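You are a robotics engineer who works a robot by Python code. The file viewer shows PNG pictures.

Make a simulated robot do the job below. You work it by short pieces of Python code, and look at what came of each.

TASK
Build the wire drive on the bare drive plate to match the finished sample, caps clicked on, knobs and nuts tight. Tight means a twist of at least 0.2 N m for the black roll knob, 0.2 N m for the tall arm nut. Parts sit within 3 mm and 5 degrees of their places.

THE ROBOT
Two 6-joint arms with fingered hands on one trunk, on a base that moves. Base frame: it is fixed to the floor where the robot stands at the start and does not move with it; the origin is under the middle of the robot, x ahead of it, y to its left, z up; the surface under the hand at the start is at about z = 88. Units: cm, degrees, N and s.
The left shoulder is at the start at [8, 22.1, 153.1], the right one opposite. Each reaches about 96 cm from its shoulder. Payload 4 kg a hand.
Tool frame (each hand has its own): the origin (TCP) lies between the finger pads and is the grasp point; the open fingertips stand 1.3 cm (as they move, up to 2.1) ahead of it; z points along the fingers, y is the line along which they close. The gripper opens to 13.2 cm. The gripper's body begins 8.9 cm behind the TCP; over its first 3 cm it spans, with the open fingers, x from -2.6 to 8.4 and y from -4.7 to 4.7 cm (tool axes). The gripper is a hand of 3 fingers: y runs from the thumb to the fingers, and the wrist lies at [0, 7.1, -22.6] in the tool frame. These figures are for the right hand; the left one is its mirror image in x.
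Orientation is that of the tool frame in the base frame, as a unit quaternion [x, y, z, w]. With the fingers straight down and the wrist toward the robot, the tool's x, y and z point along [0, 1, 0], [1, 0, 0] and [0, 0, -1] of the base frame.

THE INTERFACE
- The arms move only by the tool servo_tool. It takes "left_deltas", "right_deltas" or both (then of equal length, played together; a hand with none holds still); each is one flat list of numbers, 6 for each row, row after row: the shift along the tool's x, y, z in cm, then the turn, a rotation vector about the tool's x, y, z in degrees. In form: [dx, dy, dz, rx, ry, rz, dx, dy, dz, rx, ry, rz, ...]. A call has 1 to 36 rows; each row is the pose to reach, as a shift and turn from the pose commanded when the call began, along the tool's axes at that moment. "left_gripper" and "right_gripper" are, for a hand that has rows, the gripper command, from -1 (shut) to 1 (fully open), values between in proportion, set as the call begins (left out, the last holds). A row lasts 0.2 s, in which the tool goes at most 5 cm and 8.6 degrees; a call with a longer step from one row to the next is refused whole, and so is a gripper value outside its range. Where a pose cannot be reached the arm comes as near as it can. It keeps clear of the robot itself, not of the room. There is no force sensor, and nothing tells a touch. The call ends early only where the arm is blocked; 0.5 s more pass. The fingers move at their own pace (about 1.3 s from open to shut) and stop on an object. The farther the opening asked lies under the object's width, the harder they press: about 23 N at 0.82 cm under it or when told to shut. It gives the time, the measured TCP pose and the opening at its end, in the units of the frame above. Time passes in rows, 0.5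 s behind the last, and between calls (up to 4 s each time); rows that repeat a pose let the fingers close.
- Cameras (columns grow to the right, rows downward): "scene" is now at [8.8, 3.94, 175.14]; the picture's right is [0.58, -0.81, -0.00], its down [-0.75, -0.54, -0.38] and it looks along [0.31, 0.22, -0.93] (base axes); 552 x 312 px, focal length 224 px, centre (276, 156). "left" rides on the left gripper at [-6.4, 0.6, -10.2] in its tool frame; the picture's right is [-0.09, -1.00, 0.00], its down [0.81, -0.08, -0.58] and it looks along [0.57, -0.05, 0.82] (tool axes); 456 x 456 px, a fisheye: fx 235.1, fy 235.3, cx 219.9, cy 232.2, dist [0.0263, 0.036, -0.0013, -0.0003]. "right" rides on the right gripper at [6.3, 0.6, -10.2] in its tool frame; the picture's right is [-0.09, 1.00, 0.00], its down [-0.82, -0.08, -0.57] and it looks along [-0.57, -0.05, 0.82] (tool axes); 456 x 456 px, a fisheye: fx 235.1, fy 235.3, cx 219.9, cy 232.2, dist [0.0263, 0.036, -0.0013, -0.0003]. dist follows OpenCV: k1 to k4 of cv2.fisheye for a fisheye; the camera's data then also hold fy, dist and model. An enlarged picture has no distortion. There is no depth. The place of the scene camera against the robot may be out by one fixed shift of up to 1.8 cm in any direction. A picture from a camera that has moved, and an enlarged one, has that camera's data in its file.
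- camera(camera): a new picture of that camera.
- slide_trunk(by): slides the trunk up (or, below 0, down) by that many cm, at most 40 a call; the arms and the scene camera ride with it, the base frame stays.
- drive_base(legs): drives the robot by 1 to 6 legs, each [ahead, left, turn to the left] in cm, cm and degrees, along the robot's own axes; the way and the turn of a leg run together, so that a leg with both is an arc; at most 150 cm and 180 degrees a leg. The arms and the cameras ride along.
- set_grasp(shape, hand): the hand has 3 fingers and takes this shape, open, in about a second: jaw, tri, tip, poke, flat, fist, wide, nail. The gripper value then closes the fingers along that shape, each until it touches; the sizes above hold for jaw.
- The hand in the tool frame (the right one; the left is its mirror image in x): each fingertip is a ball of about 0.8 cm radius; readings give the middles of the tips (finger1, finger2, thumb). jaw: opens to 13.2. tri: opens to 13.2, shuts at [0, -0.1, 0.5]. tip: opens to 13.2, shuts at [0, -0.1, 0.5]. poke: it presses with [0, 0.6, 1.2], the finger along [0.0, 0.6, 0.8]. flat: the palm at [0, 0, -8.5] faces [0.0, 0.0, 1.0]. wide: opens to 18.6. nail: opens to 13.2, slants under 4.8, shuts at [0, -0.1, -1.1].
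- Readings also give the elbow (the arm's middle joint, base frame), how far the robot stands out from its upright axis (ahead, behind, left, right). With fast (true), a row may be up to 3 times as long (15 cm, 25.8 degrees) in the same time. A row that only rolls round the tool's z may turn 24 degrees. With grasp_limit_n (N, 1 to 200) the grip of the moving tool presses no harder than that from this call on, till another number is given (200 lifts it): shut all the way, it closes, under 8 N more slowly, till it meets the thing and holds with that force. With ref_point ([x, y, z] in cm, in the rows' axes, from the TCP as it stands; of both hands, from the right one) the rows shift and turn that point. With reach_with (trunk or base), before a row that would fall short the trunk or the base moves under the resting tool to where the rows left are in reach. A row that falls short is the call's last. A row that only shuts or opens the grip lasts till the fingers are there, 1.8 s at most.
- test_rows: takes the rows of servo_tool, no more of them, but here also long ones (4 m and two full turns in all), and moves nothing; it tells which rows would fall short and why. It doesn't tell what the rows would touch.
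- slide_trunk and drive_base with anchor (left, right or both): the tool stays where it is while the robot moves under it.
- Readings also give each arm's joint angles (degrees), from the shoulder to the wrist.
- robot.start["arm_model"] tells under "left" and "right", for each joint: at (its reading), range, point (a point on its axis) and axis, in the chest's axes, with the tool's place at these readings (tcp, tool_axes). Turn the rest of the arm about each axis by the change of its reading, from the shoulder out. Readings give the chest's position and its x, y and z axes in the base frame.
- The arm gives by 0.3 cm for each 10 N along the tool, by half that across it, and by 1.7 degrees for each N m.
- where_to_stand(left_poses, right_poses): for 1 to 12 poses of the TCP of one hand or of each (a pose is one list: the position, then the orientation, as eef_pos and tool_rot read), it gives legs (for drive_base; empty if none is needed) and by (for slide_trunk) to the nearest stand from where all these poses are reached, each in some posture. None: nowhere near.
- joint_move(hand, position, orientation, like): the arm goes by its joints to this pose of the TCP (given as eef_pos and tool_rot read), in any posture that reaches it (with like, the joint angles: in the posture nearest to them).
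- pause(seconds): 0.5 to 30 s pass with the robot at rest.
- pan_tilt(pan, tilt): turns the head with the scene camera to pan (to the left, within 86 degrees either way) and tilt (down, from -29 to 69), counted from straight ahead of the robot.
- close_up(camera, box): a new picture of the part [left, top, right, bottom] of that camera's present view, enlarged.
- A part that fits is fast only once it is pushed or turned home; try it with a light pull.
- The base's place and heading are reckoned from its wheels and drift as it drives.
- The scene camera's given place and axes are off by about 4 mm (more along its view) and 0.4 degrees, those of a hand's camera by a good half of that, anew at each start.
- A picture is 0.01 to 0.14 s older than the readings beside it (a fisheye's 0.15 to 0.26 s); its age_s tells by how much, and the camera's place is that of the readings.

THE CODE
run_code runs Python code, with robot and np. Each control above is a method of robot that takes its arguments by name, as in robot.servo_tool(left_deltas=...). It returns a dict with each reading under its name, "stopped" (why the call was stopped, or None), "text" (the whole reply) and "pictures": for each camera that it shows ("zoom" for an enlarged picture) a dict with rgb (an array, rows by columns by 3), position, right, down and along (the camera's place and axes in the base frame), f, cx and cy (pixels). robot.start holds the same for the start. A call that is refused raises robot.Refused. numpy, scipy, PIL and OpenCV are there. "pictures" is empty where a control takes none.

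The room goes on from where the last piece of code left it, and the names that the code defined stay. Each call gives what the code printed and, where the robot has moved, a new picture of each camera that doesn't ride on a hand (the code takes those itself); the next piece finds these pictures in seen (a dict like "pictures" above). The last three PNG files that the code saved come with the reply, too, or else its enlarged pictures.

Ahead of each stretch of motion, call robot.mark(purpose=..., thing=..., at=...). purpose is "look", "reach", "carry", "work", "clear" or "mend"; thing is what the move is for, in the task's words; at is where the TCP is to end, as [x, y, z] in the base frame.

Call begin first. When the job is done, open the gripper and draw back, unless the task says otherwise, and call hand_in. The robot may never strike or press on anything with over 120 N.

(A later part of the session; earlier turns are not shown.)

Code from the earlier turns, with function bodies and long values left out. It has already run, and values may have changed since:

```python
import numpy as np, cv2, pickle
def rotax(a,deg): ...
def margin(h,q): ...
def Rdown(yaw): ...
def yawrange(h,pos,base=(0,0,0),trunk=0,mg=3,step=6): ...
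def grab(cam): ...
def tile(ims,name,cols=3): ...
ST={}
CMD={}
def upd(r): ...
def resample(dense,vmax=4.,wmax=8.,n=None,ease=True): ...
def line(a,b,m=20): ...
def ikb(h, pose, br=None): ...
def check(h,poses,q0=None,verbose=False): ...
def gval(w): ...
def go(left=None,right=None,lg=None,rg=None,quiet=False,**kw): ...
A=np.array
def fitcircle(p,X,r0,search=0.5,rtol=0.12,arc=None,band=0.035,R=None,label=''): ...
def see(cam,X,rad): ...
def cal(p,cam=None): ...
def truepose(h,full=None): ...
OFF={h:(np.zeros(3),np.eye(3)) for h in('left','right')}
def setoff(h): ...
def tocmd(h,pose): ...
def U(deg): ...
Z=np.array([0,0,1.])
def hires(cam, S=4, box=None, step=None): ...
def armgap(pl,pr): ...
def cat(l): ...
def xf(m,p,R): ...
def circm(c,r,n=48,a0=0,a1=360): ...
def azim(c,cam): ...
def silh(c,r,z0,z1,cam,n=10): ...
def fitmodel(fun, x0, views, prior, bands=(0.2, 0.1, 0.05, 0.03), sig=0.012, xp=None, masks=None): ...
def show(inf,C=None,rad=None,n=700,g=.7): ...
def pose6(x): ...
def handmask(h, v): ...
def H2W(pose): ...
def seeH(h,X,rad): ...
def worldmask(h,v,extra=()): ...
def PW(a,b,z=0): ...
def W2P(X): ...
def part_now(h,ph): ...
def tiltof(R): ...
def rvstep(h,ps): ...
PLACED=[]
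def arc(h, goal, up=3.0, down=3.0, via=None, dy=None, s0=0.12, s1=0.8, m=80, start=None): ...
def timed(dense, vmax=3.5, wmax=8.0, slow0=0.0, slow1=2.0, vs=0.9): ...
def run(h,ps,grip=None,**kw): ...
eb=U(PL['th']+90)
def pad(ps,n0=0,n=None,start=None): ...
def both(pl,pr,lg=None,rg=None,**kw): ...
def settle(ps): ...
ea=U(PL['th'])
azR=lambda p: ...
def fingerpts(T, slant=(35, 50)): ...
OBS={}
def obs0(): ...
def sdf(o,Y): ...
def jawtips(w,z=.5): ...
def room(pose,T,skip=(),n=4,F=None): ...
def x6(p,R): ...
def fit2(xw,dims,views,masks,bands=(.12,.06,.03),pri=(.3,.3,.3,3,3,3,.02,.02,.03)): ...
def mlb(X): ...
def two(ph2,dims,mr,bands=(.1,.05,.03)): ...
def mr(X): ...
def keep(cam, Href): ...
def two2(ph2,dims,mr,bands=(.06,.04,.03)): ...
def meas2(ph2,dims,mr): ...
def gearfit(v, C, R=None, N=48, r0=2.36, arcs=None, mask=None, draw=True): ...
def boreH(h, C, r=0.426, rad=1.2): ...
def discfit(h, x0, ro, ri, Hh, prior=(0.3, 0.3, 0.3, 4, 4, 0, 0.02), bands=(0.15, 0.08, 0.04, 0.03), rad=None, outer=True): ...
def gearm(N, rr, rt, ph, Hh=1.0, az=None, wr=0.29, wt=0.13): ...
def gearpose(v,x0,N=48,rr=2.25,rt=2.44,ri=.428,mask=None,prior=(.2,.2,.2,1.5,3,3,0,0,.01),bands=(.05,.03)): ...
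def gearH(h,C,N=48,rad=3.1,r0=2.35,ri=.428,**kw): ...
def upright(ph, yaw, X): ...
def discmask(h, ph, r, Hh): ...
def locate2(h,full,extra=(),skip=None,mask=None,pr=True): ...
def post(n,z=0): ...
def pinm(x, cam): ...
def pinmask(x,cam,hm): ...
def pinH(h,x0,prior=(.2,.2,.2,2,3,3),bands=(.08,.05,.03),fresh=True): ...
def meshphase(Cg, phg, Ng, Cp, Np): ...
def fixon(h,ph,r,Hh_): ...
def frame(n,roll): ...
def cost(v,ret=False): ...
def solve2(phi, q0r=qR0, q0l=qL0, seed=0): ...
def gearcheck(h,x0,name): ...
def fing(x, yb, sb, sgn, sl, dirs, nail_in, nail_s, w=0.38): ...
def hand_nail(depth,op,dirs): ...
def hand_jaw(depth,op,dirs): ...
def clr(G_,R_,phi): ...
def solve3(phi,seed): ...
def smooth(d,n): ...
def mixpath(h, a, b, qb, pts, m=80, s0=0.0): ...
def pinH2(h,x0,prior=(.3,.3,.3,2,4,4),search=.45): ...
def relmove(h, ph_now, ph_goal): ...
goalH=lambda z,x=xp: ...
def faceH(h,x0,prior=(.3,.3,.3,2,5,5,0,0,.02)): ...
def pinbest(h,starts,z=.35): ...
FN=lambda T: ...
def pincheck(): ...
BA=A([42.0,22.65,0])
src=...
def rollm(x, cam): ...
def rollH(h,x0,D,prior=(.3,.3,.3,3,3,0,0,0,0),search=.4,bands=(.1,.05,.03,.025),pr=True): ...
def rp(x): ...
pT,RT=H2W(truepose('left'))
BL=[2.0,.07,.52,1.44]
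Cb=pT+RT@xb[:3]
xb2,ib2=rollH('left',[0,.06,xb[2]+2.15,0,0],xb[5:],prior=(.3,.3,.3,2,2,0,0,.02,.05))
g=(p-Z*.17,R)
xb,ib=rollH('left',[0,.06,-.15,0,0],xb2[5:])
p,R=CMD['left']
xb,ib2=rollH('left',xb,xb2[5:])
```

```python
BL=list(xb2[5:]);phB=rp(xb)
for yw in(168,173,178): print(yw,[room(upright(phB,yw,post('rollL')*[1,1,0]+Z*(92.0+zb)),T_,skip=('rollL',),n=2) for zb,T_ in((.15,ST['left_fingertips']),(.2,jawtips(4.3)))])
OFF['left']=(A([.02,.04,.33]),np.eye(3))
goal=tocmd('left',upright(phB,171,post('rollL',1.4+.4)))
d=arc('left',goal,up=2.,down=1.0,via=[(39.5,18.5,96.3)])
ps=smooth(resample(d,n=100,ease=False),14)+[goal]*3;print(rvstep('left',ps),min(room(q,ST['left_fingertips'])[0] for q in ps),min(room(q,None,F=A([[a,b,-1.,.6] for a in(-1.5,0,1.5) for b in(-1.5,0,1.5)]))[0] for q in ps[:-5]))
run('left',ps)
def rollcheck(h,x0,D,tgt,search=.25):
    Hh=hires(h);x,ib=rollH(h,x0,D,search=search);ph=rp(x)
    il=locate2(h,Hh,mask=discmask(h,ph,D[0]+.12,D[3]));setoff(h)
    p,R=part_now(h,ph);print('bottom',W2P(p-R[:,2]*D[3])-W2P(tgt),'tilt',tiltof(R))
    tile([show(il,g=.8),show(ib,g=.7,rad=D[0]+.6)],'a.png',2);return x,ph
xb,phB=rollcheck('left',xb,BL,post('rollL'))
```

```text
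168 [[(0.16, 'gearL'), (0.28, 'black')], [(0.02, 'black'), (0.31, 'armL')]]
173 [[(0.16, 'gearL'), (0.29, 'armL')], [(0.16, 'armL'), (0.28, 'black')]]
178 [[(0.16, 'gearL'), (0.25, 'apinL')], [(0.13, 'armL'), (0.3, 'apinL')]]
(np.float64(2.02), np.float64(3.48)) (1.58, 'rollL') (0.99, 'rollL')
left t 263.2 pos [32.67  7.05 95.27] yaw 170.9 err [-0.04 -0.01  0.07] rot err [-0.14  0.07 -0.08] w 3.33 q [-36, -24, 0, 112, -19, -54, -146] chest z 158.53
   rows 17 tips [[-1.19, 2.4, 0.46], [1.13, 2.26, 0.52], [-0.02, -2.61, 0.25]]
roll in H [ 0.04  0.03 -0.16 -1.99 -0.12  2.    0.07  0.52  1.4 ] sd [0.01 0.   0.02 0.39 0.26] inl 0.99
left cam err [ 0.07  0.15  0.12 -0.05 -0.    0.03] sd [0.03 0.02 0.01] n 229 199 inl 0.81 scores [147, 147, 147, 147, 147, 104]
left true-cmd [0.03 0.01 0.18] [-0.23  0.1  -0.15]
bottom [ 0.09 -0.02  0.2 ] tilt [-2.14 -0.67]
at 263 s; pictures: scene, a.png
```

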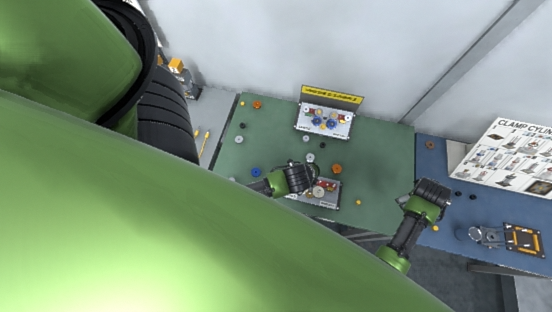

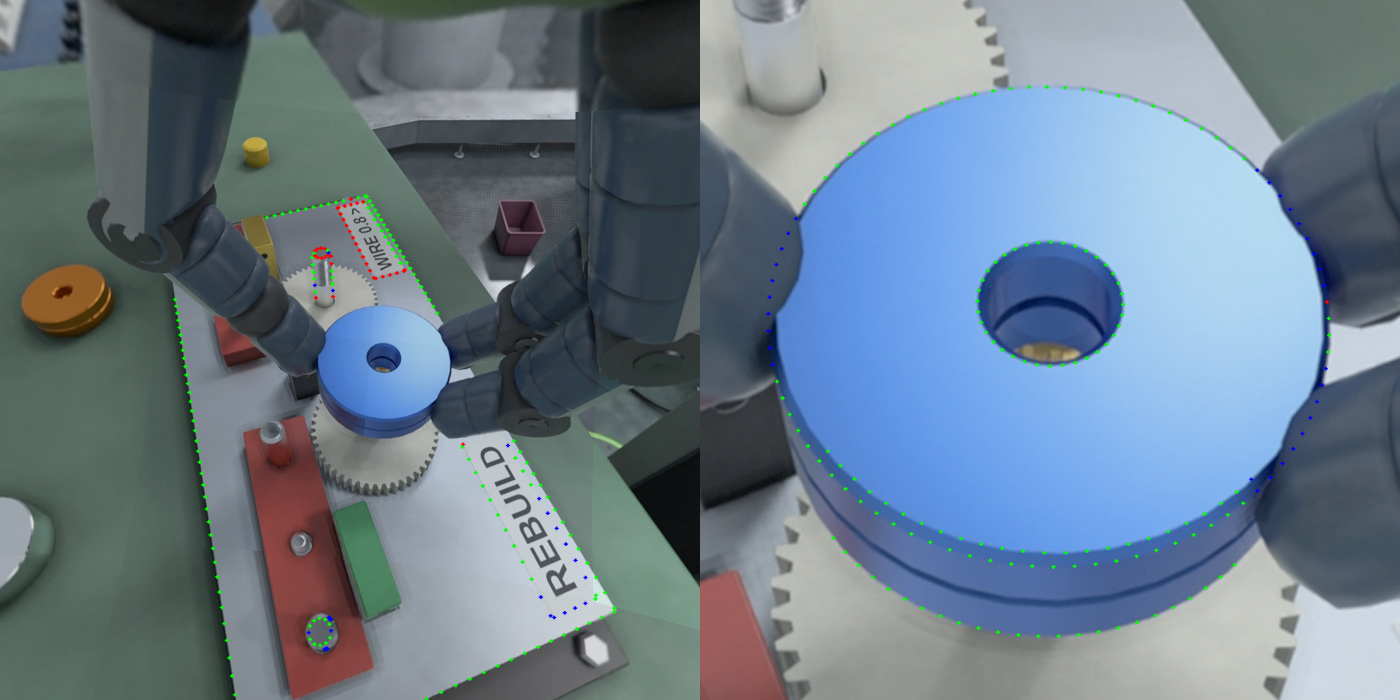

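```python
def engage(h,ph,yaw,tgt,Ht,z0=.12,depth=.9,lat=None):
    g1=tocmd(h,upright(ph,yaw,tgt+Z*(Ht+z0)+(0 if lat is None else lat)));n=int(np.ceil((depth+z0)/.24))
    ps=resample(line(CMD[h],g1),n=2)+[(g1[0]-Z*d,g1[1]) for d in np.linspace(0,depth+z0,n+1)[1:]];run(h,ps+[ps[-1]])
engage('left',phB,171,post('rollL'),1.4)
xb,phB=rollcheck('left',xb,BL,post('rollL'),search=0)
```

```text
left t 265.0 pos [32.72  7.05 94.23] yaw 171.0 err [ 0.01 -0.03  0.13] rot err [-0.19 -0.03 -0.16] w 3.23 q [-38, -23, 0, 110, -21, -54, -144] chest z 158.53
   rows 8 tips [[-1.16, 2.33, 0.47], [1.13, 2.2, 0.49], [-0.07, -2.53, 0.47]]
roll in H [ 0.04 -0.03 -0.18 -0.28  0.32  2.    0.07  0.52  1.4 ] sd [0.01 0.   0.02 0.39 0.25] inl 0.97
left cam err [ 0.03  0.08  0.16 -0.14 -0.    0.02] sd [0.02 0.02 0.01] n 236 206 inl 0.79 scores [152, 152, 152, 152, 152, 152]
left true-cmd [ 0.04 -0.01  0.24] [-0.22 -0.   -0.24]
bottom [ 0.04  0.03 -0.86] tilt [-0.16  1.66]
at 265 s; pictures: scene, a.png
```

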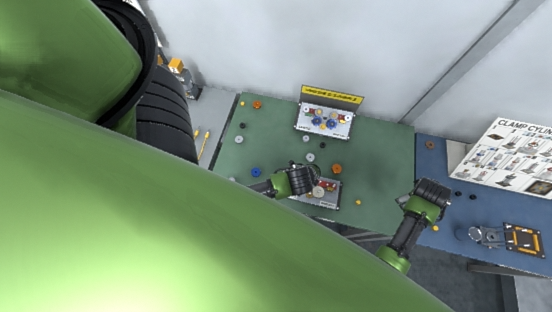

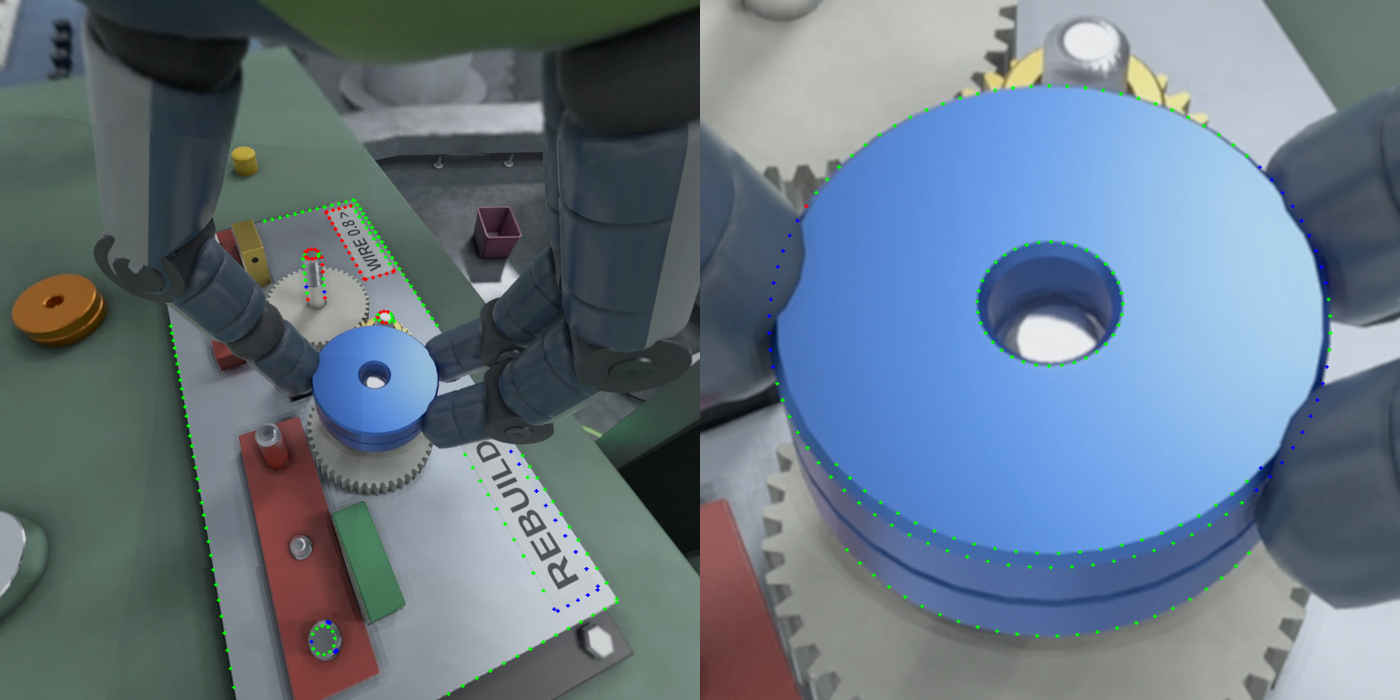

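```python
p,R=CMD['left'];p=p-ea*.02-eb*.02
run('left',[(p-Z*d,R) for d in(.35,.85,1.35,1.75,1.98,2.03)])
robot.mark(purpose='clear',thing='blue roll',at=list(CMD['left'][0]+Z*4))
p,R=CMD['left'];go(left=[(p,R),(p,R),(p+Z*.15,R),(p+Z*.4,R),(p+Z*.4,R)],lg=gval(4.3));print(ST['left_fingertips'])
def rollon(h,C,D,name=''):
    v=see(h,C-Z*.4,D[0]+.7);hm=worldmask(h,v)
    mk=lambda X:hm(X)&(np.hypot(*(X-C)[:,:2].T)>1.)
    x,sd,inf=fitmodel(lambda x,k:rollm(x,v['position']),np.r_[C,0,0,D],[v],(.15,.15,.3,2,2,0,0,0,0),bands=(.15,.08,.04,.025),masks=[mk]);print(name,'top',W2P(x[:3]),'tilt',x[3:5]);return x,inf[0]
PLACED.append(((-5.35,-4.1,.9),(-1.25,.05,2.45)));OBS['blueL']=('c',-3.3,-2.02,2.0,1,2.42)
Hh=hires('left');il=locate2('left',Hh);setoff('left')
x_,i_=rollon('left',PW(-3.3,-2.02,2.42),BL);tile([show(i_,g=.7),show(il)],'a.png')
```

```text
left t 266.6 pos [32.67  7.06 92.28] yaw 171.0 err [-0.01 -0.04  0.21] rot err [-0.19 -0.03 -0.16] w 3.2 q [-37, -22, 0, 106, -22, -51, -143] chest z 158.53
   rows 6 tips [[-1.16, 2.33, 0.47], [1.13, 2.2, 0.49], [-0.07, -2.53, 0.47]]
left t 268.4 pos [32.59  7.02 92.47] yaw 171.0 err [-0.09 -0.08  0.  ] rot err [-0.19 -0.03 -0.16] w 4.24 q [-38, -22, 0, 107, -22, -52, -143] chest z 158.45
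[[-1.2, 2.93, 0.46], [1.16, 2.94, 0.62], [-0.01, -3.1, 0.38]]
left cam err [ 0.03  0.14 -0.03 -0.11  0.03 -0.04] sd [0.01 0.01 0.01] n 261 225 inl 0.78 scores [165, 165, 165, 165, 165, 103]
left true-cmd [ 0.01 -0.   -0.  ] [-0.27 -0.01 -0.24]
 top [-3.3  -2.01  2.37] tilt [-0.26  0.19]
at 268 s; pictures: scene, a.png
```

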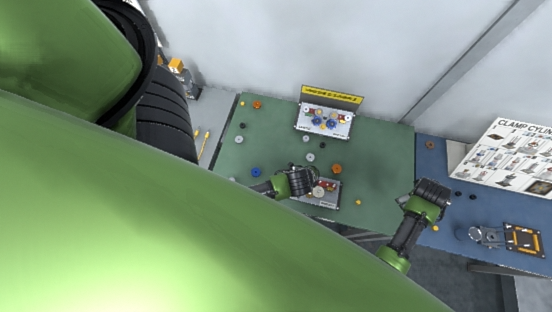

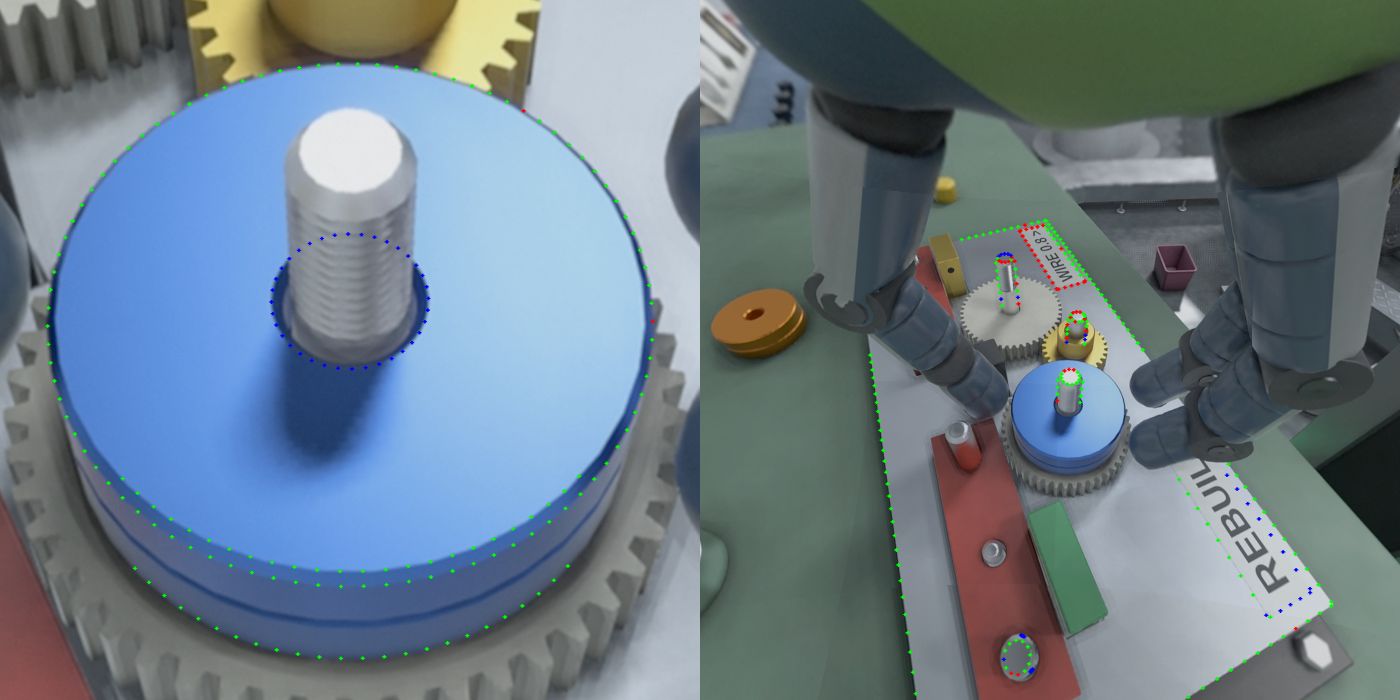

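```python
BB=A([27.25,27.1,0]);robot.mark(purpose='reach',thing='second blue roll',at=list(BB+Z*89.5))
OFF['left']=(A([0.05,-.05,.05]),np.eye(3))
goal=tocmd('left',(BB+Z*91.4,Rdown(246)))
ps=settle(timed(arc('left',goal,up=3.6,down=2.5),slow0=.5,slow1=1.));print(len(ps),check('left',ps)[0],min(room(q,ST['left_fingertips'])[0] for q in ps[1:]))
run('left',ps)
grab('left');setoff('left');pT,RT=H2W(truepose('left'))
xb,ib=rollH('left',np.r_[(BB+Z*89.15-pT)@RT,0,0],BL,prior=(.3,.3,.4,.2,.2,0,0,0,0),search=.6,bands=(.12,.06,.03,.025));Cb=pT+RT@xb[:3];print(Cb)
tile([show(ib,g=.7,n=700,rad=3)],'a.png',2)
```

```text
16 26.290466579724523 (1.27, 'apinL')
left t 272.0 pos [27.23 27.08 91.59] yaw 246.2 err [ 0.03 -0.07  0.24] rot err [ 0.11 -0.02  0.23] w 4.24 q [-5, -32, 0, 110, -41, -69, -97] chest z 158.45
   rows 16 tips [[-1.2, 2.93, 0.46], [1.16, 2.94, 0.62], [-0.01, -3.1, 0.38]]
left true-cmd [0.03 0.04 0.09] [ 0.11 -0.06  0.05]
roll in H [-0.14 -0.04 -2.21  0.06 -0.1   2.    0.07  0.52  1.4 ] sd [0.01 0.   0.02 0.18 0.16] inl 0.94
[27.38 27.17 89.23]
at 272 s; pictures: scene, a.png
```

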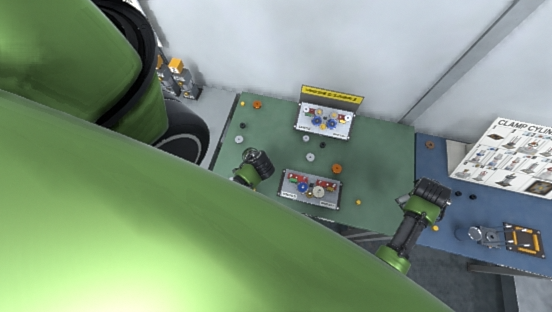

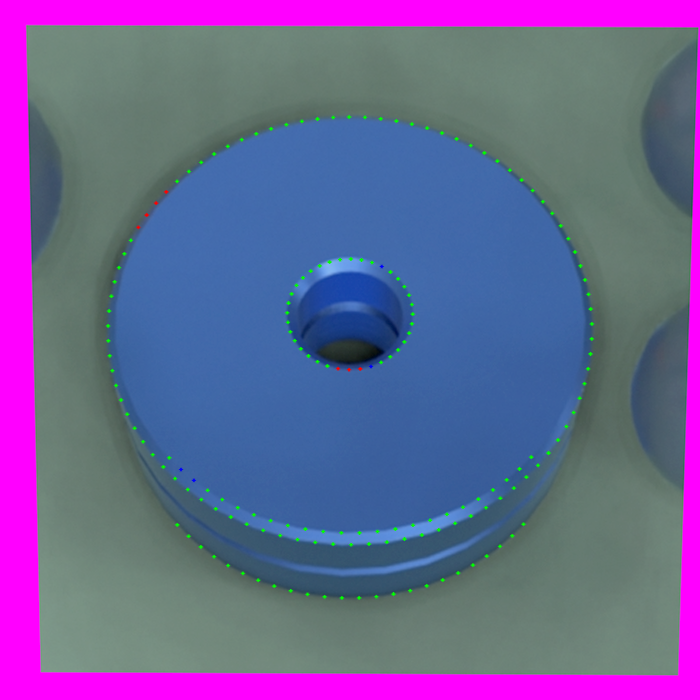

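```python
def pickroll(h,x,D,ztop,w,F,tilt=-1.):
    g=relmove(h,rp(np.r_[x[:3],0,0]),rp([0,.03,ztop,tilt,0]))
    run(h,settle(timed(line(CMD[h],g),vs=.55,slow1=3)),gval(w))
    grab(h);x,i=rollH(h,[0,.03,ztop,0,0],D);return x
xb=pickroll('left',xb,BL,-.08,4.7,9)
g=CMD['left']
if xb[2]<-.17: g=(g[0]+Z*(xb[2]+.1),g[1]);print('lower by',-xb[2]-.1)
go(left=[g]*6,lg=-1,grasp_limit_n=9);print(ST['left_fingertips'])
grab('left');xb,ib=rollH('left',xb,BL)
robot.mark(purpose='carry',thing='second blue roll',at=list(PW(3.3,-2.02,2.7)))
p,R=CMD['left'];run('left',[(p+Z*z,R) for z in(.25,.6,1.,1.2,1.2)])
grab('left');xb,ib2=rollH('left',xb,BL)
tile([show(ib,g=.7,n=700,rad=2.7),show(ib2,g=.7,n=700,rad=2.7)],'a.png',2)
```

```text
left t 273.5 pos [27.43 27.22 89.45] yaw 246.2 err [0.07 0.06 0.23] rot err [0.31 0.07 0.21] w 4.61 q [-4, -30, 0, 106, -40, -67, -96] chest z 158.45
   rows 6 tips [[-1.23, 3.17, 0.45], [1.2, 3.07, 0.53], [-0.06, -3.25, 0.32]]
roll in H [ 0.05  0.02 -0.16 -0.32 -0.26  2.    0.07  0.52  1.4 ] sd [0.01 0.   0.02 0.37 0.24] inl 0.90
left t 275.7 pos [27.43 27.26 89.41] yaw 246.1 err [0.07 0.1  0.19] rot err [0.34 0.19 0.1 ] w 3.37 q [-4, -30, 0, 106, -40, -66, -97] chest z 158.45
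[[-1.25, 2.36, 0.54], [1.23, 2.31, 0.52], [0.01, -2.6, 0.27]]
roll in H [ 0.05  0.   -0.13 -0.81  0.01  2.    0.07  0.52  1.4 ] sd [0.01 0.   0.02 0.42 0.25] inl 0.94
left t 276.9 pos [27.37 27.13 90.55] yaw 246.2 err [ 0.01 -0.03  0.13] rot err [0.11 0.23 0.21] w 3.35 q [-4, -31, 0, 108, -40, -68, -98] chest z 158.44
   rows 5 tips [[-1.25, 2.36, 0.54], [1.23, 2.31, 0.52], [0.01, -2.6, 0.27]]
roll in H [ 0.05  0.01 -0.15 -0.99  0.43  2.    0.07  0.52  1.4 ] sd [0.01 0.   0.02 0.42 0.25] inl 0.94
at 277 s; pictures: scene, a.png
```

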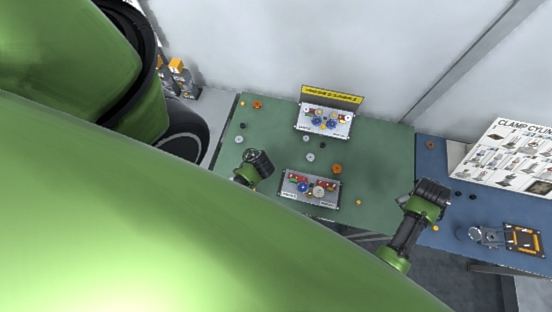

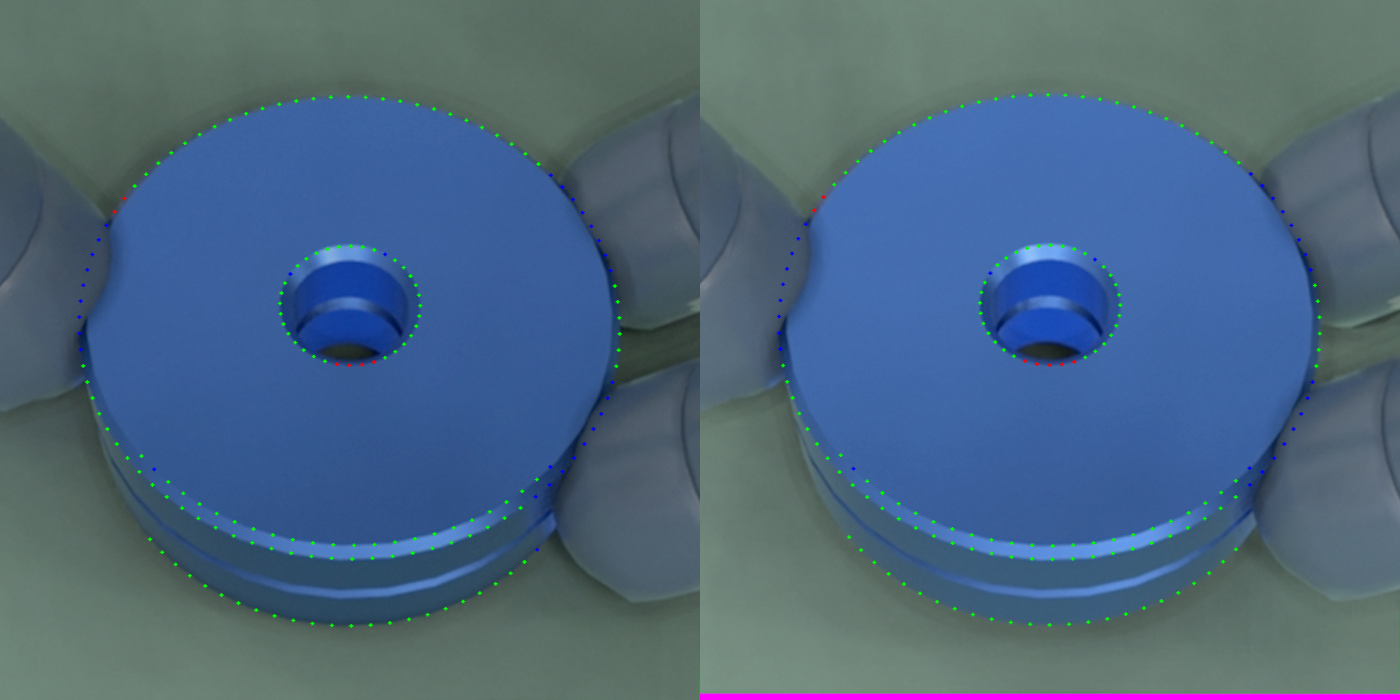

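```python
phB=rp(xb)
for yw in(222,226,230,234): print(yw,[room(upright(phB,yw,post('rollR')*[1,1,0]+Z*(92.0+zb)),T_,skip=('rollR','gearR'),n=2) for zb,T_ in((.15,ST['left_fingertips']),(.2,jawtips(4.2)))])
OFF['left']=(A([.03,-.08,.2]),np.eye(3));ywB=229
goal=tocmd('left',upright(phB,ywB,post('rollR',1.4+.35)))
d=arc('left',goal,up=2.,down=1.0,via=[(28.8,21.5,96.2)])
ps=smooth(resample(d,n=100,ease=False),16)+[goal]*3;print(rvstep('left',ps),min(room(q,ST['left_fingertips'])[0] for q in ps),min(room(q,None,F=A([[a,b,-1.,.6] for a in(-1.5,0,1.5) for b in(-1.5,0,1.5)]))[0] for q in ps[:-5]),armgap(goal,CMD['right']))
run('left',ps)
xb,phB=rollcheck('left',xb,BL,post('rollR'))
```

```text
222 [[(0.06, 'apinR'), (0.27, 'armR')], [(0.04, 'apinR'), (0.16, 'armR')]]
226 [[(0.29, 'apinR'), (0.3, 'armR')], [(0.16, 'armR'), (0.3, 'apinR')]]
230 [[(0.34, 'armR'), (0.52, 'apinR')], [(0.16, 'armR'), (0.41, 'black')]]
234 [[(0.39, 'armR'), (0.41, 'black')], [(0.21, 'armR'), (0.21, 'black')]]
(np.float64(2.48), np.float64(1.48)) (1.16, 'rollL') (1.06, 'rollR') (np.float64(9.6), 3, 2)
left t 280.7 pos [35.07  0.95 95.5 ] yaw 229.1 err [-0.09 -0.11  0.18] rot err [-0.03  0.32  0.14] w 3.35 q [-49, -5, 0, 97, -39, -97, -85] chest z 158.45
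   rows 19 tips [[-1.25, 2.36, 0.54], [1.23, 2.31, 0.52], [0.01, -2.6, 0.27]]
roll in H [ 0.05  0.01 -0.16 -1.34  0.59  2.    0.07  0.52  1.4 ] sd [0.01 0.   0.02 0.37 0.25] inl 0.96
left cam err [-0.12 -0.09  0.19  0.04 -0.01 -0.08] sd [0.02 0.02 0.01] n 225 222 inl 0.91 scores [199, 199, 199, 199, 115, 110]
left true-cmd [ 0.01 -0.04  0.29] [-0.02  0.32  0.07]
bottom [-0.05 -0.    0.42] tilt [ 0.14 -0.03]
at 281 s; pictures: scene, a.png
```

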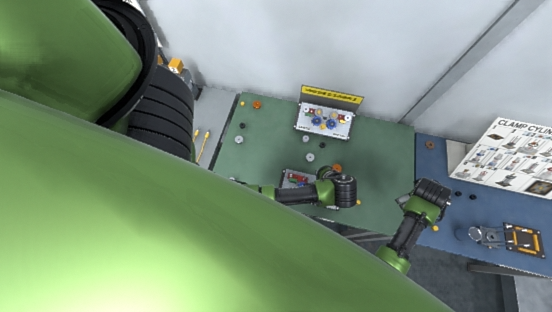

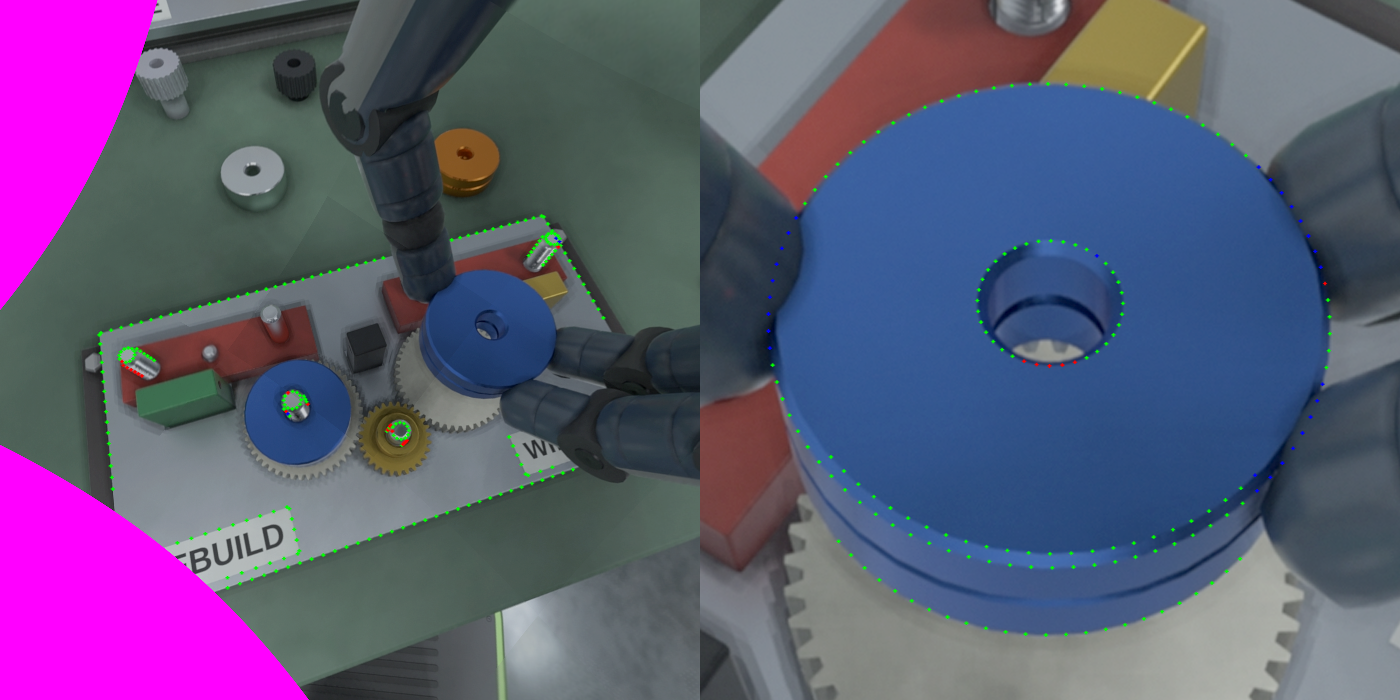

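```python
engage('left',phB,ywB,post('rollR'),1.4)
z0=xb[2];xb,phB=rollcheck('left',xb,BL,post('rollR'),search=0)
p_,R_=part_now('left',phB);dz=W2P(p_)[2]-2.42;print('to go',dz)
assert abs(xb[2]-z0)<.12 and dz<2.35
p,R=CMD['left']
run('left',[(p-Z*d*(dz-.1),R) for d in(.17,.42,.67,.87,.98,1)])
robot.mark(purpose='clear',thing='second blue roll',at=list(CMD['left'][0]+Z*4))
p,R=CMD['left'];go(left=[(p,R),(p,R),(p+Z*.15,R),(p+Z*.4,R),(p+Z*.4,R)],lg=gval(4.2));print(ST['left_fingertips'])
PLACED.append(((1.25,-4.1,.9),(5.35,.05,2.45)));OBS['blueR']=('c',3.3,-2.02,2.0,1,2.42)
Hh=hires('left');il=locate2('left',Hh);setoff('left')
x_,i_=rollon('left',PW(3.3,-2.02,2.42),BL);tile([show(i_,g=.7),show(il)],'b.png')
```

```text
left t 282.6 pos [35.17  0.99 94.05] yaw 229.1 err [-0.01 -0.03  0.05] rot err [0.11 0.29 0.21] w 3.38 q [-49, -5, 0, 94, -38, -95, -84] chest z 158.43
   rows 8 tips [[-1.25, 2.36, 0.54], [1.23, 2.31, 0.52], [0.01, -2.6, 0.27]]
roll in H [ 0.06  0.01 -0.15 -1.32  0.48  2.    0.07  0.52  1.4 ] sd [0.01 0.   0.02 0.37 0.25] inl 0.99
left cam err [ 0.04  0.15  0.1   0.15  0.02 -0.07] sd [0.02 0.01 0.01] n 214 212 inl 0.91 scores [190, 189, 189, 143, 110, 68]
left true-cmd [ 0.04 -0.01  0.22] [0.09 0.25 0.17]
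bottom [-0.03  0.03 -0.95] tilt [0.17 0.02]
to go 2.044662249276657
left t 283.9 pos [35.14  1.   92.09] yaw 229.1 err [-0.04 -0.02  0.04] rot err [0.11 0.29 0.21] w 3.4 q [-49, -4, 0, 91, -38, -92, -82] chest z 158.44
   rows 6 tips [[-1.25, 2.36, 0.54], [1.23, 2.31, 0.52], [0.01, -2.6, 0.27]]
left t 285.7 pos [35.23  0.97 92.48] yaw 229.1 err [ 0.05 -0.05  0.03] rot err [0.11 0.29 0.21] w 4.23 q [-49, -5, 0, 92, -38, -93, -82] chest z 158.44
[[-1.18, 2.93, 0.5], [1.17, 2.87, 0.54], [-0.05, -2.98, 0.41]]
left cam err [ 0.   -0.14 -0.05  0.12 -0.02  0.02] sd [0.01 0.01 0.01] n 228 226 inl 0.81 scores [180, 180, 180, 180, 145, 108]
left true-cmd [-0.03 -0.04 -0.1 ] [0.07 0.15 0.14]
 top [ 3.29 -1.98  2.35] tilt [-0.13  0.02]
at 286 s; pictures: scene, a.png, b.png
```

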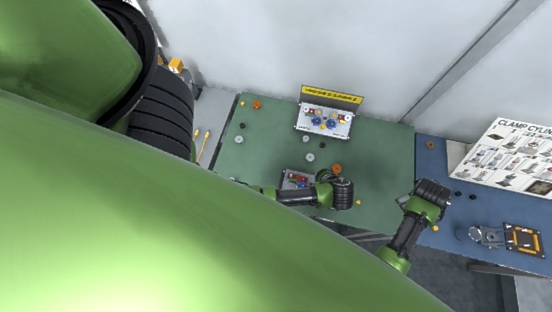

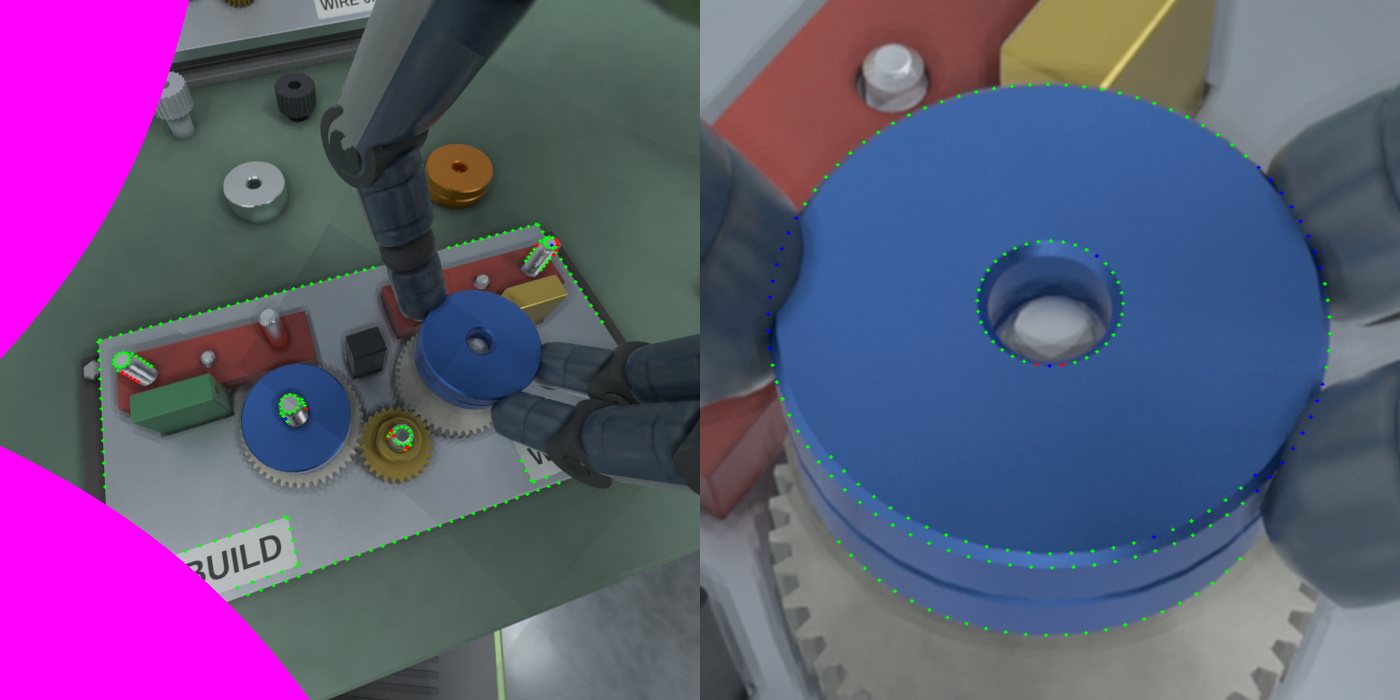

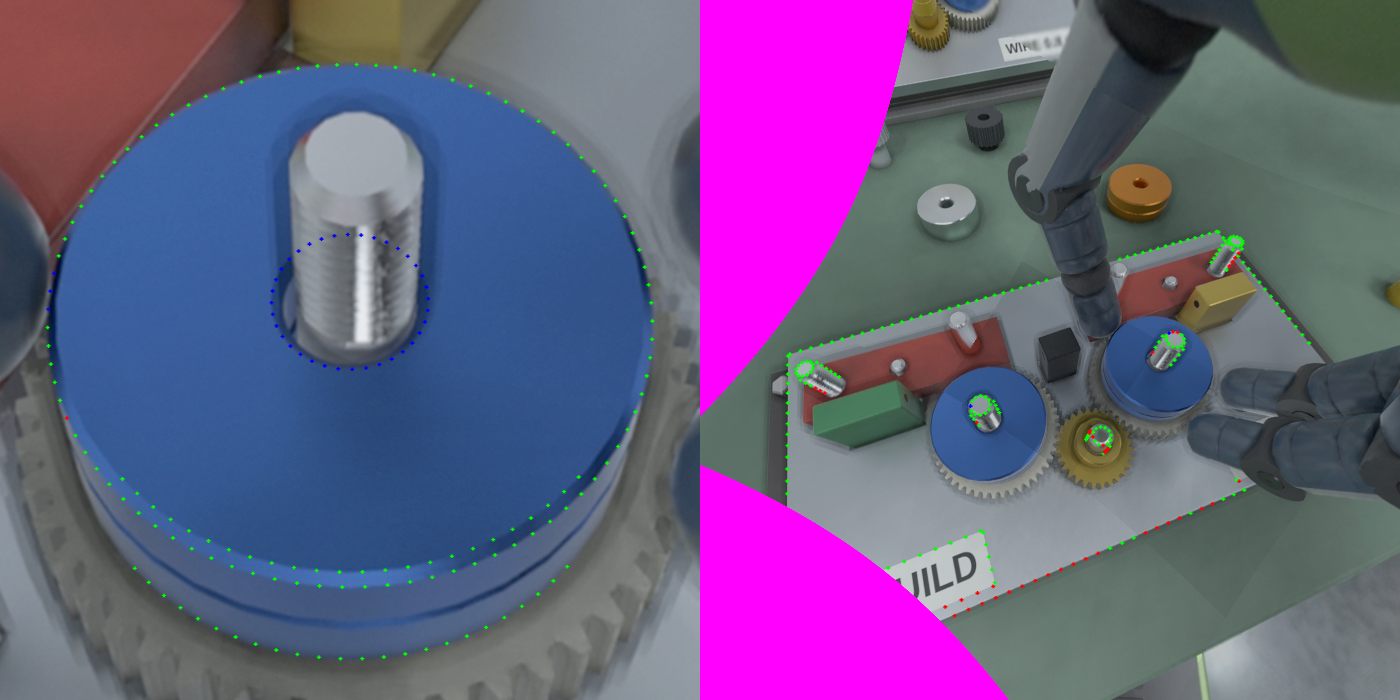

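```python
vH_=cal(Hh);ims=[]
def pinfit(v,a,b,mask=None):
    def fun(x,k):
        c=PW(x[0],x[1],0)*[1,1,0];az=azim(c,v['position']);z0=89.6
        return cat([silh(c,.39,z0+1.15,z0+x[2]-.25,v['position'],14),circm(c+Z*(z0+1.02),.39,8,az-60,az+60),circm(c+Z*(z0+x[2]),.29,16)])
    x,sd,inf=fitmodel(fun,[a,b,3.33],[v],[.2,.2,.05],bands=(.15,.08,.04,.03),masks=[mask]);return x,sd,inf[0]
for a,b in((-3.3,1.72),(3.3,1.85)):
    x,sd,i=pinfit(vH_,a,b,worldmask('left',vH_));print(x,sd);ims.append(show(i,n=500,rad=1.6))
tile(ims,'a.png')
Tp=[[-1.2,2.2,.5],[1.2,2.2,.5],[0,-2.45,.3]];To=jawtips(3.9);php=rp([0,0,-.15,0,0])
for nm,a,b in(('apinL',-3.3,1.72),('apinR',3.3,1.85)):
    print(nm,'left',yawrange('left',PW(a,b,4.5),trunk=5.3,step=3),'right',yawrange('right',PW(a,b,4.5),trunk=5.3,step=3))
    o=[]
    for yw in range(95,275,10):
        for zb in np.arange(.1,2.4,.1):
            g=upright(php,yw,PW(a,b,2.42+zb))
            if min(room(g,Tp,skip=(nm,))[0][0],room(g,To,skip=(nm,))[0][0])>.05: break
        o.append((yw,round(float(zb),1)))
    print(o)
```

```text
[-3.35  1.73  3.31] [0.01 0.02 0.03]
[3.19 1.87 3.33] [0.03 0.04 0.05]
apinL left [(162, 267), (399, 504)] right [(236, 347), (467, 578)]
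[(95, 0.9), (105, 1.1), (115, 1.4), (125, 1.1), (135, 1.2), (145, 1.6), (155, 1.6), (165, 2.3), (175, 2.3), (185, 2.3), (195, 2.3), (205, 2.1), (215, 2.3), (225, 2.3), (235, 2.3), (245, 1.6), (255, 1.6), (265, 1.2)]
apinR left [(156, 264), (390, 498)] right [(227, 335), (461, 569)]
[(95, 0.8), (105, 1.0), (115, 1.4), (125, 1.4), (135, 1.1), (145, 1.6), (155, 1.6), (165, 2.3), (175, 2.3), (185, 2.3), (195, 2.3), (205, 2.0), (215, 2.3), (225, 2.3), (235, 2.3), (245, 1.6), (255, 1.6), (265, 1.2)]
at 286 s; pictures: a.png
```

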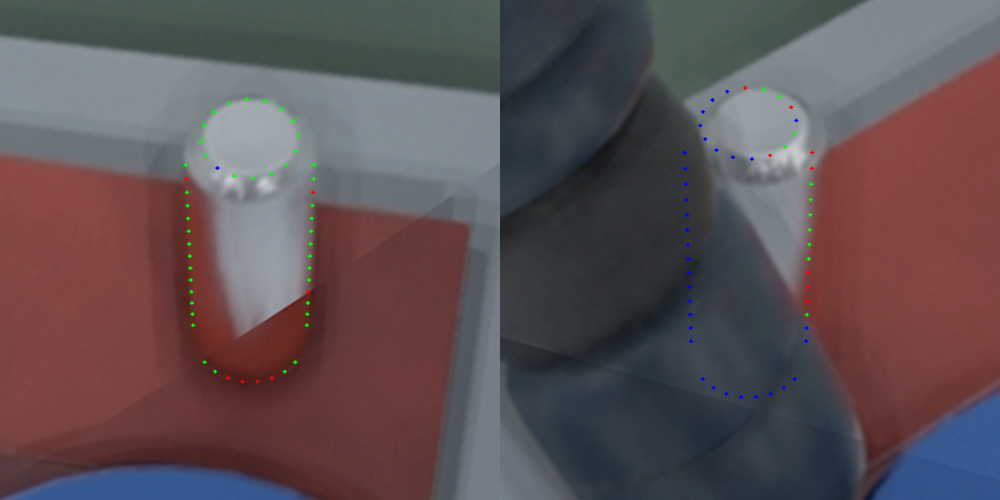

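```python
OBS['apinL']=('c',-3.34,1.73,.395,0,3.33)
for yw in(256,258,260,262,264):
    for zb in np.arange(.1,2.4,.05):
        g=upright(php,yw,PW(-3.34,1.73,2.42+zb))
        if min(room(g,Tp,skip=('apinL',))[0][0],room(g,To,skip=('apinL',))[0][0])>.05: break
    print(yw,round(zb,2),room(g,Tp,skip=('apinL',),n=2),margin('left',ikb('left',(PW(-3.34,1.73,5.3),Rdown(yw)))).round(1))
PA=A([46.6,11.95,0]);PB=A([35.1,42.8,0])
robot.mark(purpose='reach',thing='silver pressure rolls',at=list(PB+Z*89.5))
r=robot.set_grasp(shape='jaw',hand='right');upd(r)
OFF['left']=(A([0.03,-.05,.1]),np.eye(3));OFF['right']=(A([-.2,0.05,.1]),np.eye(3))
gl=tocmd('left',(PB+Z*91.4,Rdown(288)));gr=tocmd('right',(PA+Z*91.4,Rdown(148)))
pl=settle(timed(arc('left',gl,up=3.8,down=3.),slow0=.5,slow1=1.))
pr=pad(settle(timed(arc('right',gr,up=0,down=3.,via=[(50,-3,96.5)]),slow1=1.)),n0=3,start=CMD['right'])
n=max(len(pl),len(pr));print([float(armgap(a,b)[0]) for a,b in zip(pad(pl,n=n),pad(pr,n=n))],min(room(q,ST['left_fingertips'])[0] for q in pl[1:]),min(room(q,jawtips(5))[0] for q in pr))
```

```text
256 1.55 [(0.1, 'blueL'), (0.62, 'rollL')] 9.0
258 1.55 [(0.1, 'blueL'), (0.7, 'rollL')] 7.9
260 1.55 [(0.1, 'blueL'), (0.78, 'rollL')] 6.8
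262 1.5 [(0.06, 'blueL'), (0.86, 'rollL')] 5.7
264 1.45 [(0.07, 'blueL'), (0.95, 'rollL')] 4.6
[9.7, 9.6, 11.2, 13.0, 14.7, 15.8, 16.1, 15.9, 15.5, 15.2, 14.9, 14.6, 14.3, 14.0, 13.2, 11.9, 10.5, 10.5, 10.5, 10.5, 10.5] (0.71, 'rollL') (4.03, 'plate')
at 287 s; pictures: scene
```

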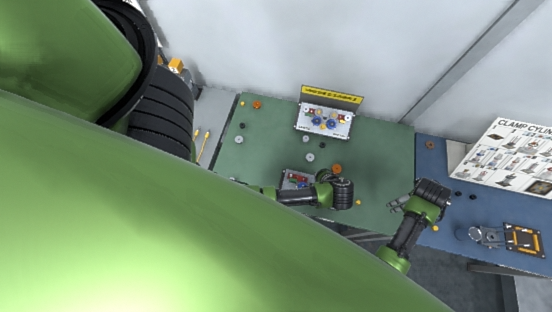

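```python
both(pl,pr,rg=gval(4.4))
PRD=[1.8,.07,.52,1.4];XR={};ims=[]
for h,C in(('left',PB),('right',PA)):
    grab(h);setoff(h);pT,RT=H2W(truepose(h))
    v=seeH(h,(C+Z*89-pT)@RT,2.8);f=fitcircle(v,(C+Z*89.25-pT)@RT,1.8,.7,.04);print(f['C'],f['r'],f['q'])
    XR[h],i=rollH(h,np.r_[f['C']+Z*.04,0,0],PRD,prior=(.3,.3,.4,.2,.2,0,.01,.05,.05),search=0,bands=(.12,.06,.03,.025));print(pT+RT@XR[h][:3]);ims.append(show(i,g=.9,rad=2.3))
tile(ims,'a.png',2)
```

```text
rows 21 gap 9.7 margins 17 22
left t 291.8 pos [35.15 42.82 91.53] yaw 287.9 err [ 0.08 -0.03  0.23] rot err [ 0.1   0.13 -0.05] w 4.23 q [26, -8, 0, 93, -40, -82, -93] chest z 158.5
right t 291.8 pos [46.44 11.96 91.27] yaw 148.3 err [-0.36  0.06 -0.03] rot err [-0.1  -0.06  0.25] w 4.44 q [-49, 21, 0, 57, -41, -75, -89] chest z 158.5
left true-cmd [-0.04 -0.    0.09] [-0.01  0.14 -0.08]
[ 0.03  0.12 -2.14] 1.7835903708282401 0.7916666666666666
roll in H [-0.02  0.11 -2.17  0.02  0.08  1.8   0.06  0.52  1.32] sd [0.01 0.   0.02 0.18 0.18] inl 0.96
[35.07 42.75 89.22]
right true-cmd [-0.17  0.27  0.06] [-0.18 -0.13  0.24]
[ 0.01 -0.16 -2.11] 1.8341411804783427 0.825
roll in H [-0.11 -0.14 -1.83  0.05 -0.09  1.8   0.06  0.52  1.36] sd [0.01 0.   0.02 0.18 0.18] inl 0.92
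[46.7  12.   89.53]
at 292 s; pictures: scene, a.png
```

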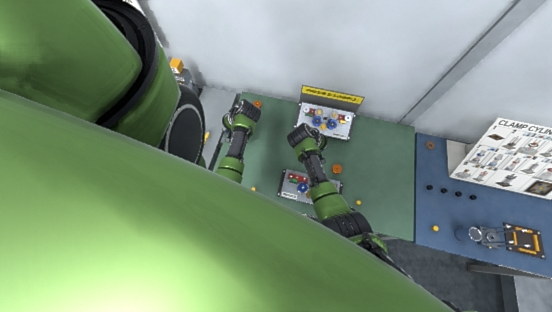

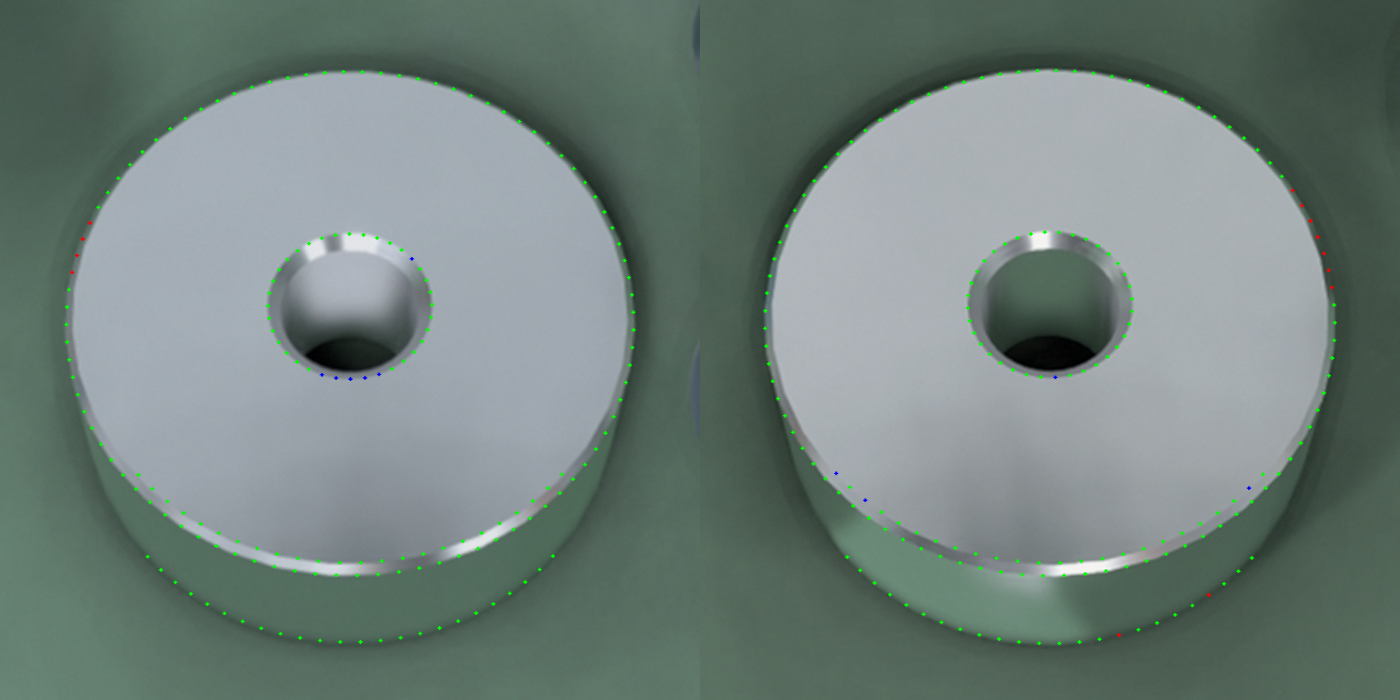

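```python
PRD=[1.8,.06,.52,1.38];P_={}
for h in XR:
    g=relmove(h,rp(np.r_[XR[h][:3],0,0]),rp([0,.03,-.1,-1,0]));P_[h]=settle(timed(line(CMD[h],g),vs=.55,slow1=3))
both(P_['left'],P_['right']);G_={}
for h in XR:
    grab(h);XR[h],i=rollH(h,[0,.03,-.15,0,0],PRD);G_[h]=CMD[h]
    if XR[h][2]<-.2: G_[h]=(CMD[h][0]+Z*(XR[h][2]+.13),CMD[h][1]);print(h,'lower by',-XR[h][2]-.13)
go(left=[G_['left']]*6,right=[G_['right']]*6,lg=-1,rg=-1,grasp_limit_n=9);print(ST['left_fingertips'],ST['right_fingertips']);ims=[]
for h in XR:
    grab(h);XR[h],i=rollH(h,XR[h],PRD);ims.append(show(i,g=.9,rad=2.5))
tile(ims,'a.png',2)
```

```text
rows 6 gap 10.7 margins 34 40
left t 293.2 pos [35.16 42.91 89.33] yaw 287.8 err [0.05 0.13 0.1 ] rot err [ 0.29  0.09 -0.17] w 4.22 q [26, -7, 0, 89, -40, -78, -91] chest z 158.5
right t 293.2 pos [46.64 11.6  89.61] yaw 147.6 err [-0.25 -0.12  0.04] rot err [ 0.   -0.16 -0.36] w 4.44 q [-49, 22, 0, 53, -41, -72, -87] chest z 158.5
roll in H [-0.03  0.02 -0.21 -0.67  0.72  1.8   0.06  0.52  1.38] sd [0.01 0.   0.02 0.38 0.26] inl 0.91
left lower by 0.07809986225528973
roll in H [ 0.24  0.16 -0.21 -0.56 -0.44  1.8   0.06  0.52  1.38] sd [0.01 0.   0.02 0.39 0.28] inl 0.88
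right lower by 0.08538256031821934
left t 295.6 pos [35.12 42.89 89.31] yaw 288.1 err [0.01 0.11 0.16] rot err [0.18 0.07 0.06] w 3.09 q [26, -7, 0, 89, -40, -78, -91] chest z 158.5
right t 295.6 pos [46.7  11.61 89.49] yaw 147.6 err [-0.19 -0.11  0.01] rot err [ 0.   -0.16 -0.36] w 2.88 q [-49, 22, 0, 52, -41, -72, -87] chest z 158.5
[[-1.19, 2.18, 0.47], [1.29, 2.09, 0.54], [0.05, -2.4, 0.32]] [[1.28, 2.11, 0.52], [-1.3, 2.32, 0.49], [-0.01, -2.37, 0.44]]
roll in H [-0.04  0.02 -0.15 -0.56  0.66  1.8   0.06  0.52  1.38] sd [0.01 0.   0.02 0.44 0.27] inl 0.94
roll in H [ 0.2   0.11 -0.05 -1.02 -0.21  1.8   0.06  0.52  1.38] sd [0.01 0.   0.02 0.44 0.29] inl 0.93
at 296 s; pictures: scene, a.png
```

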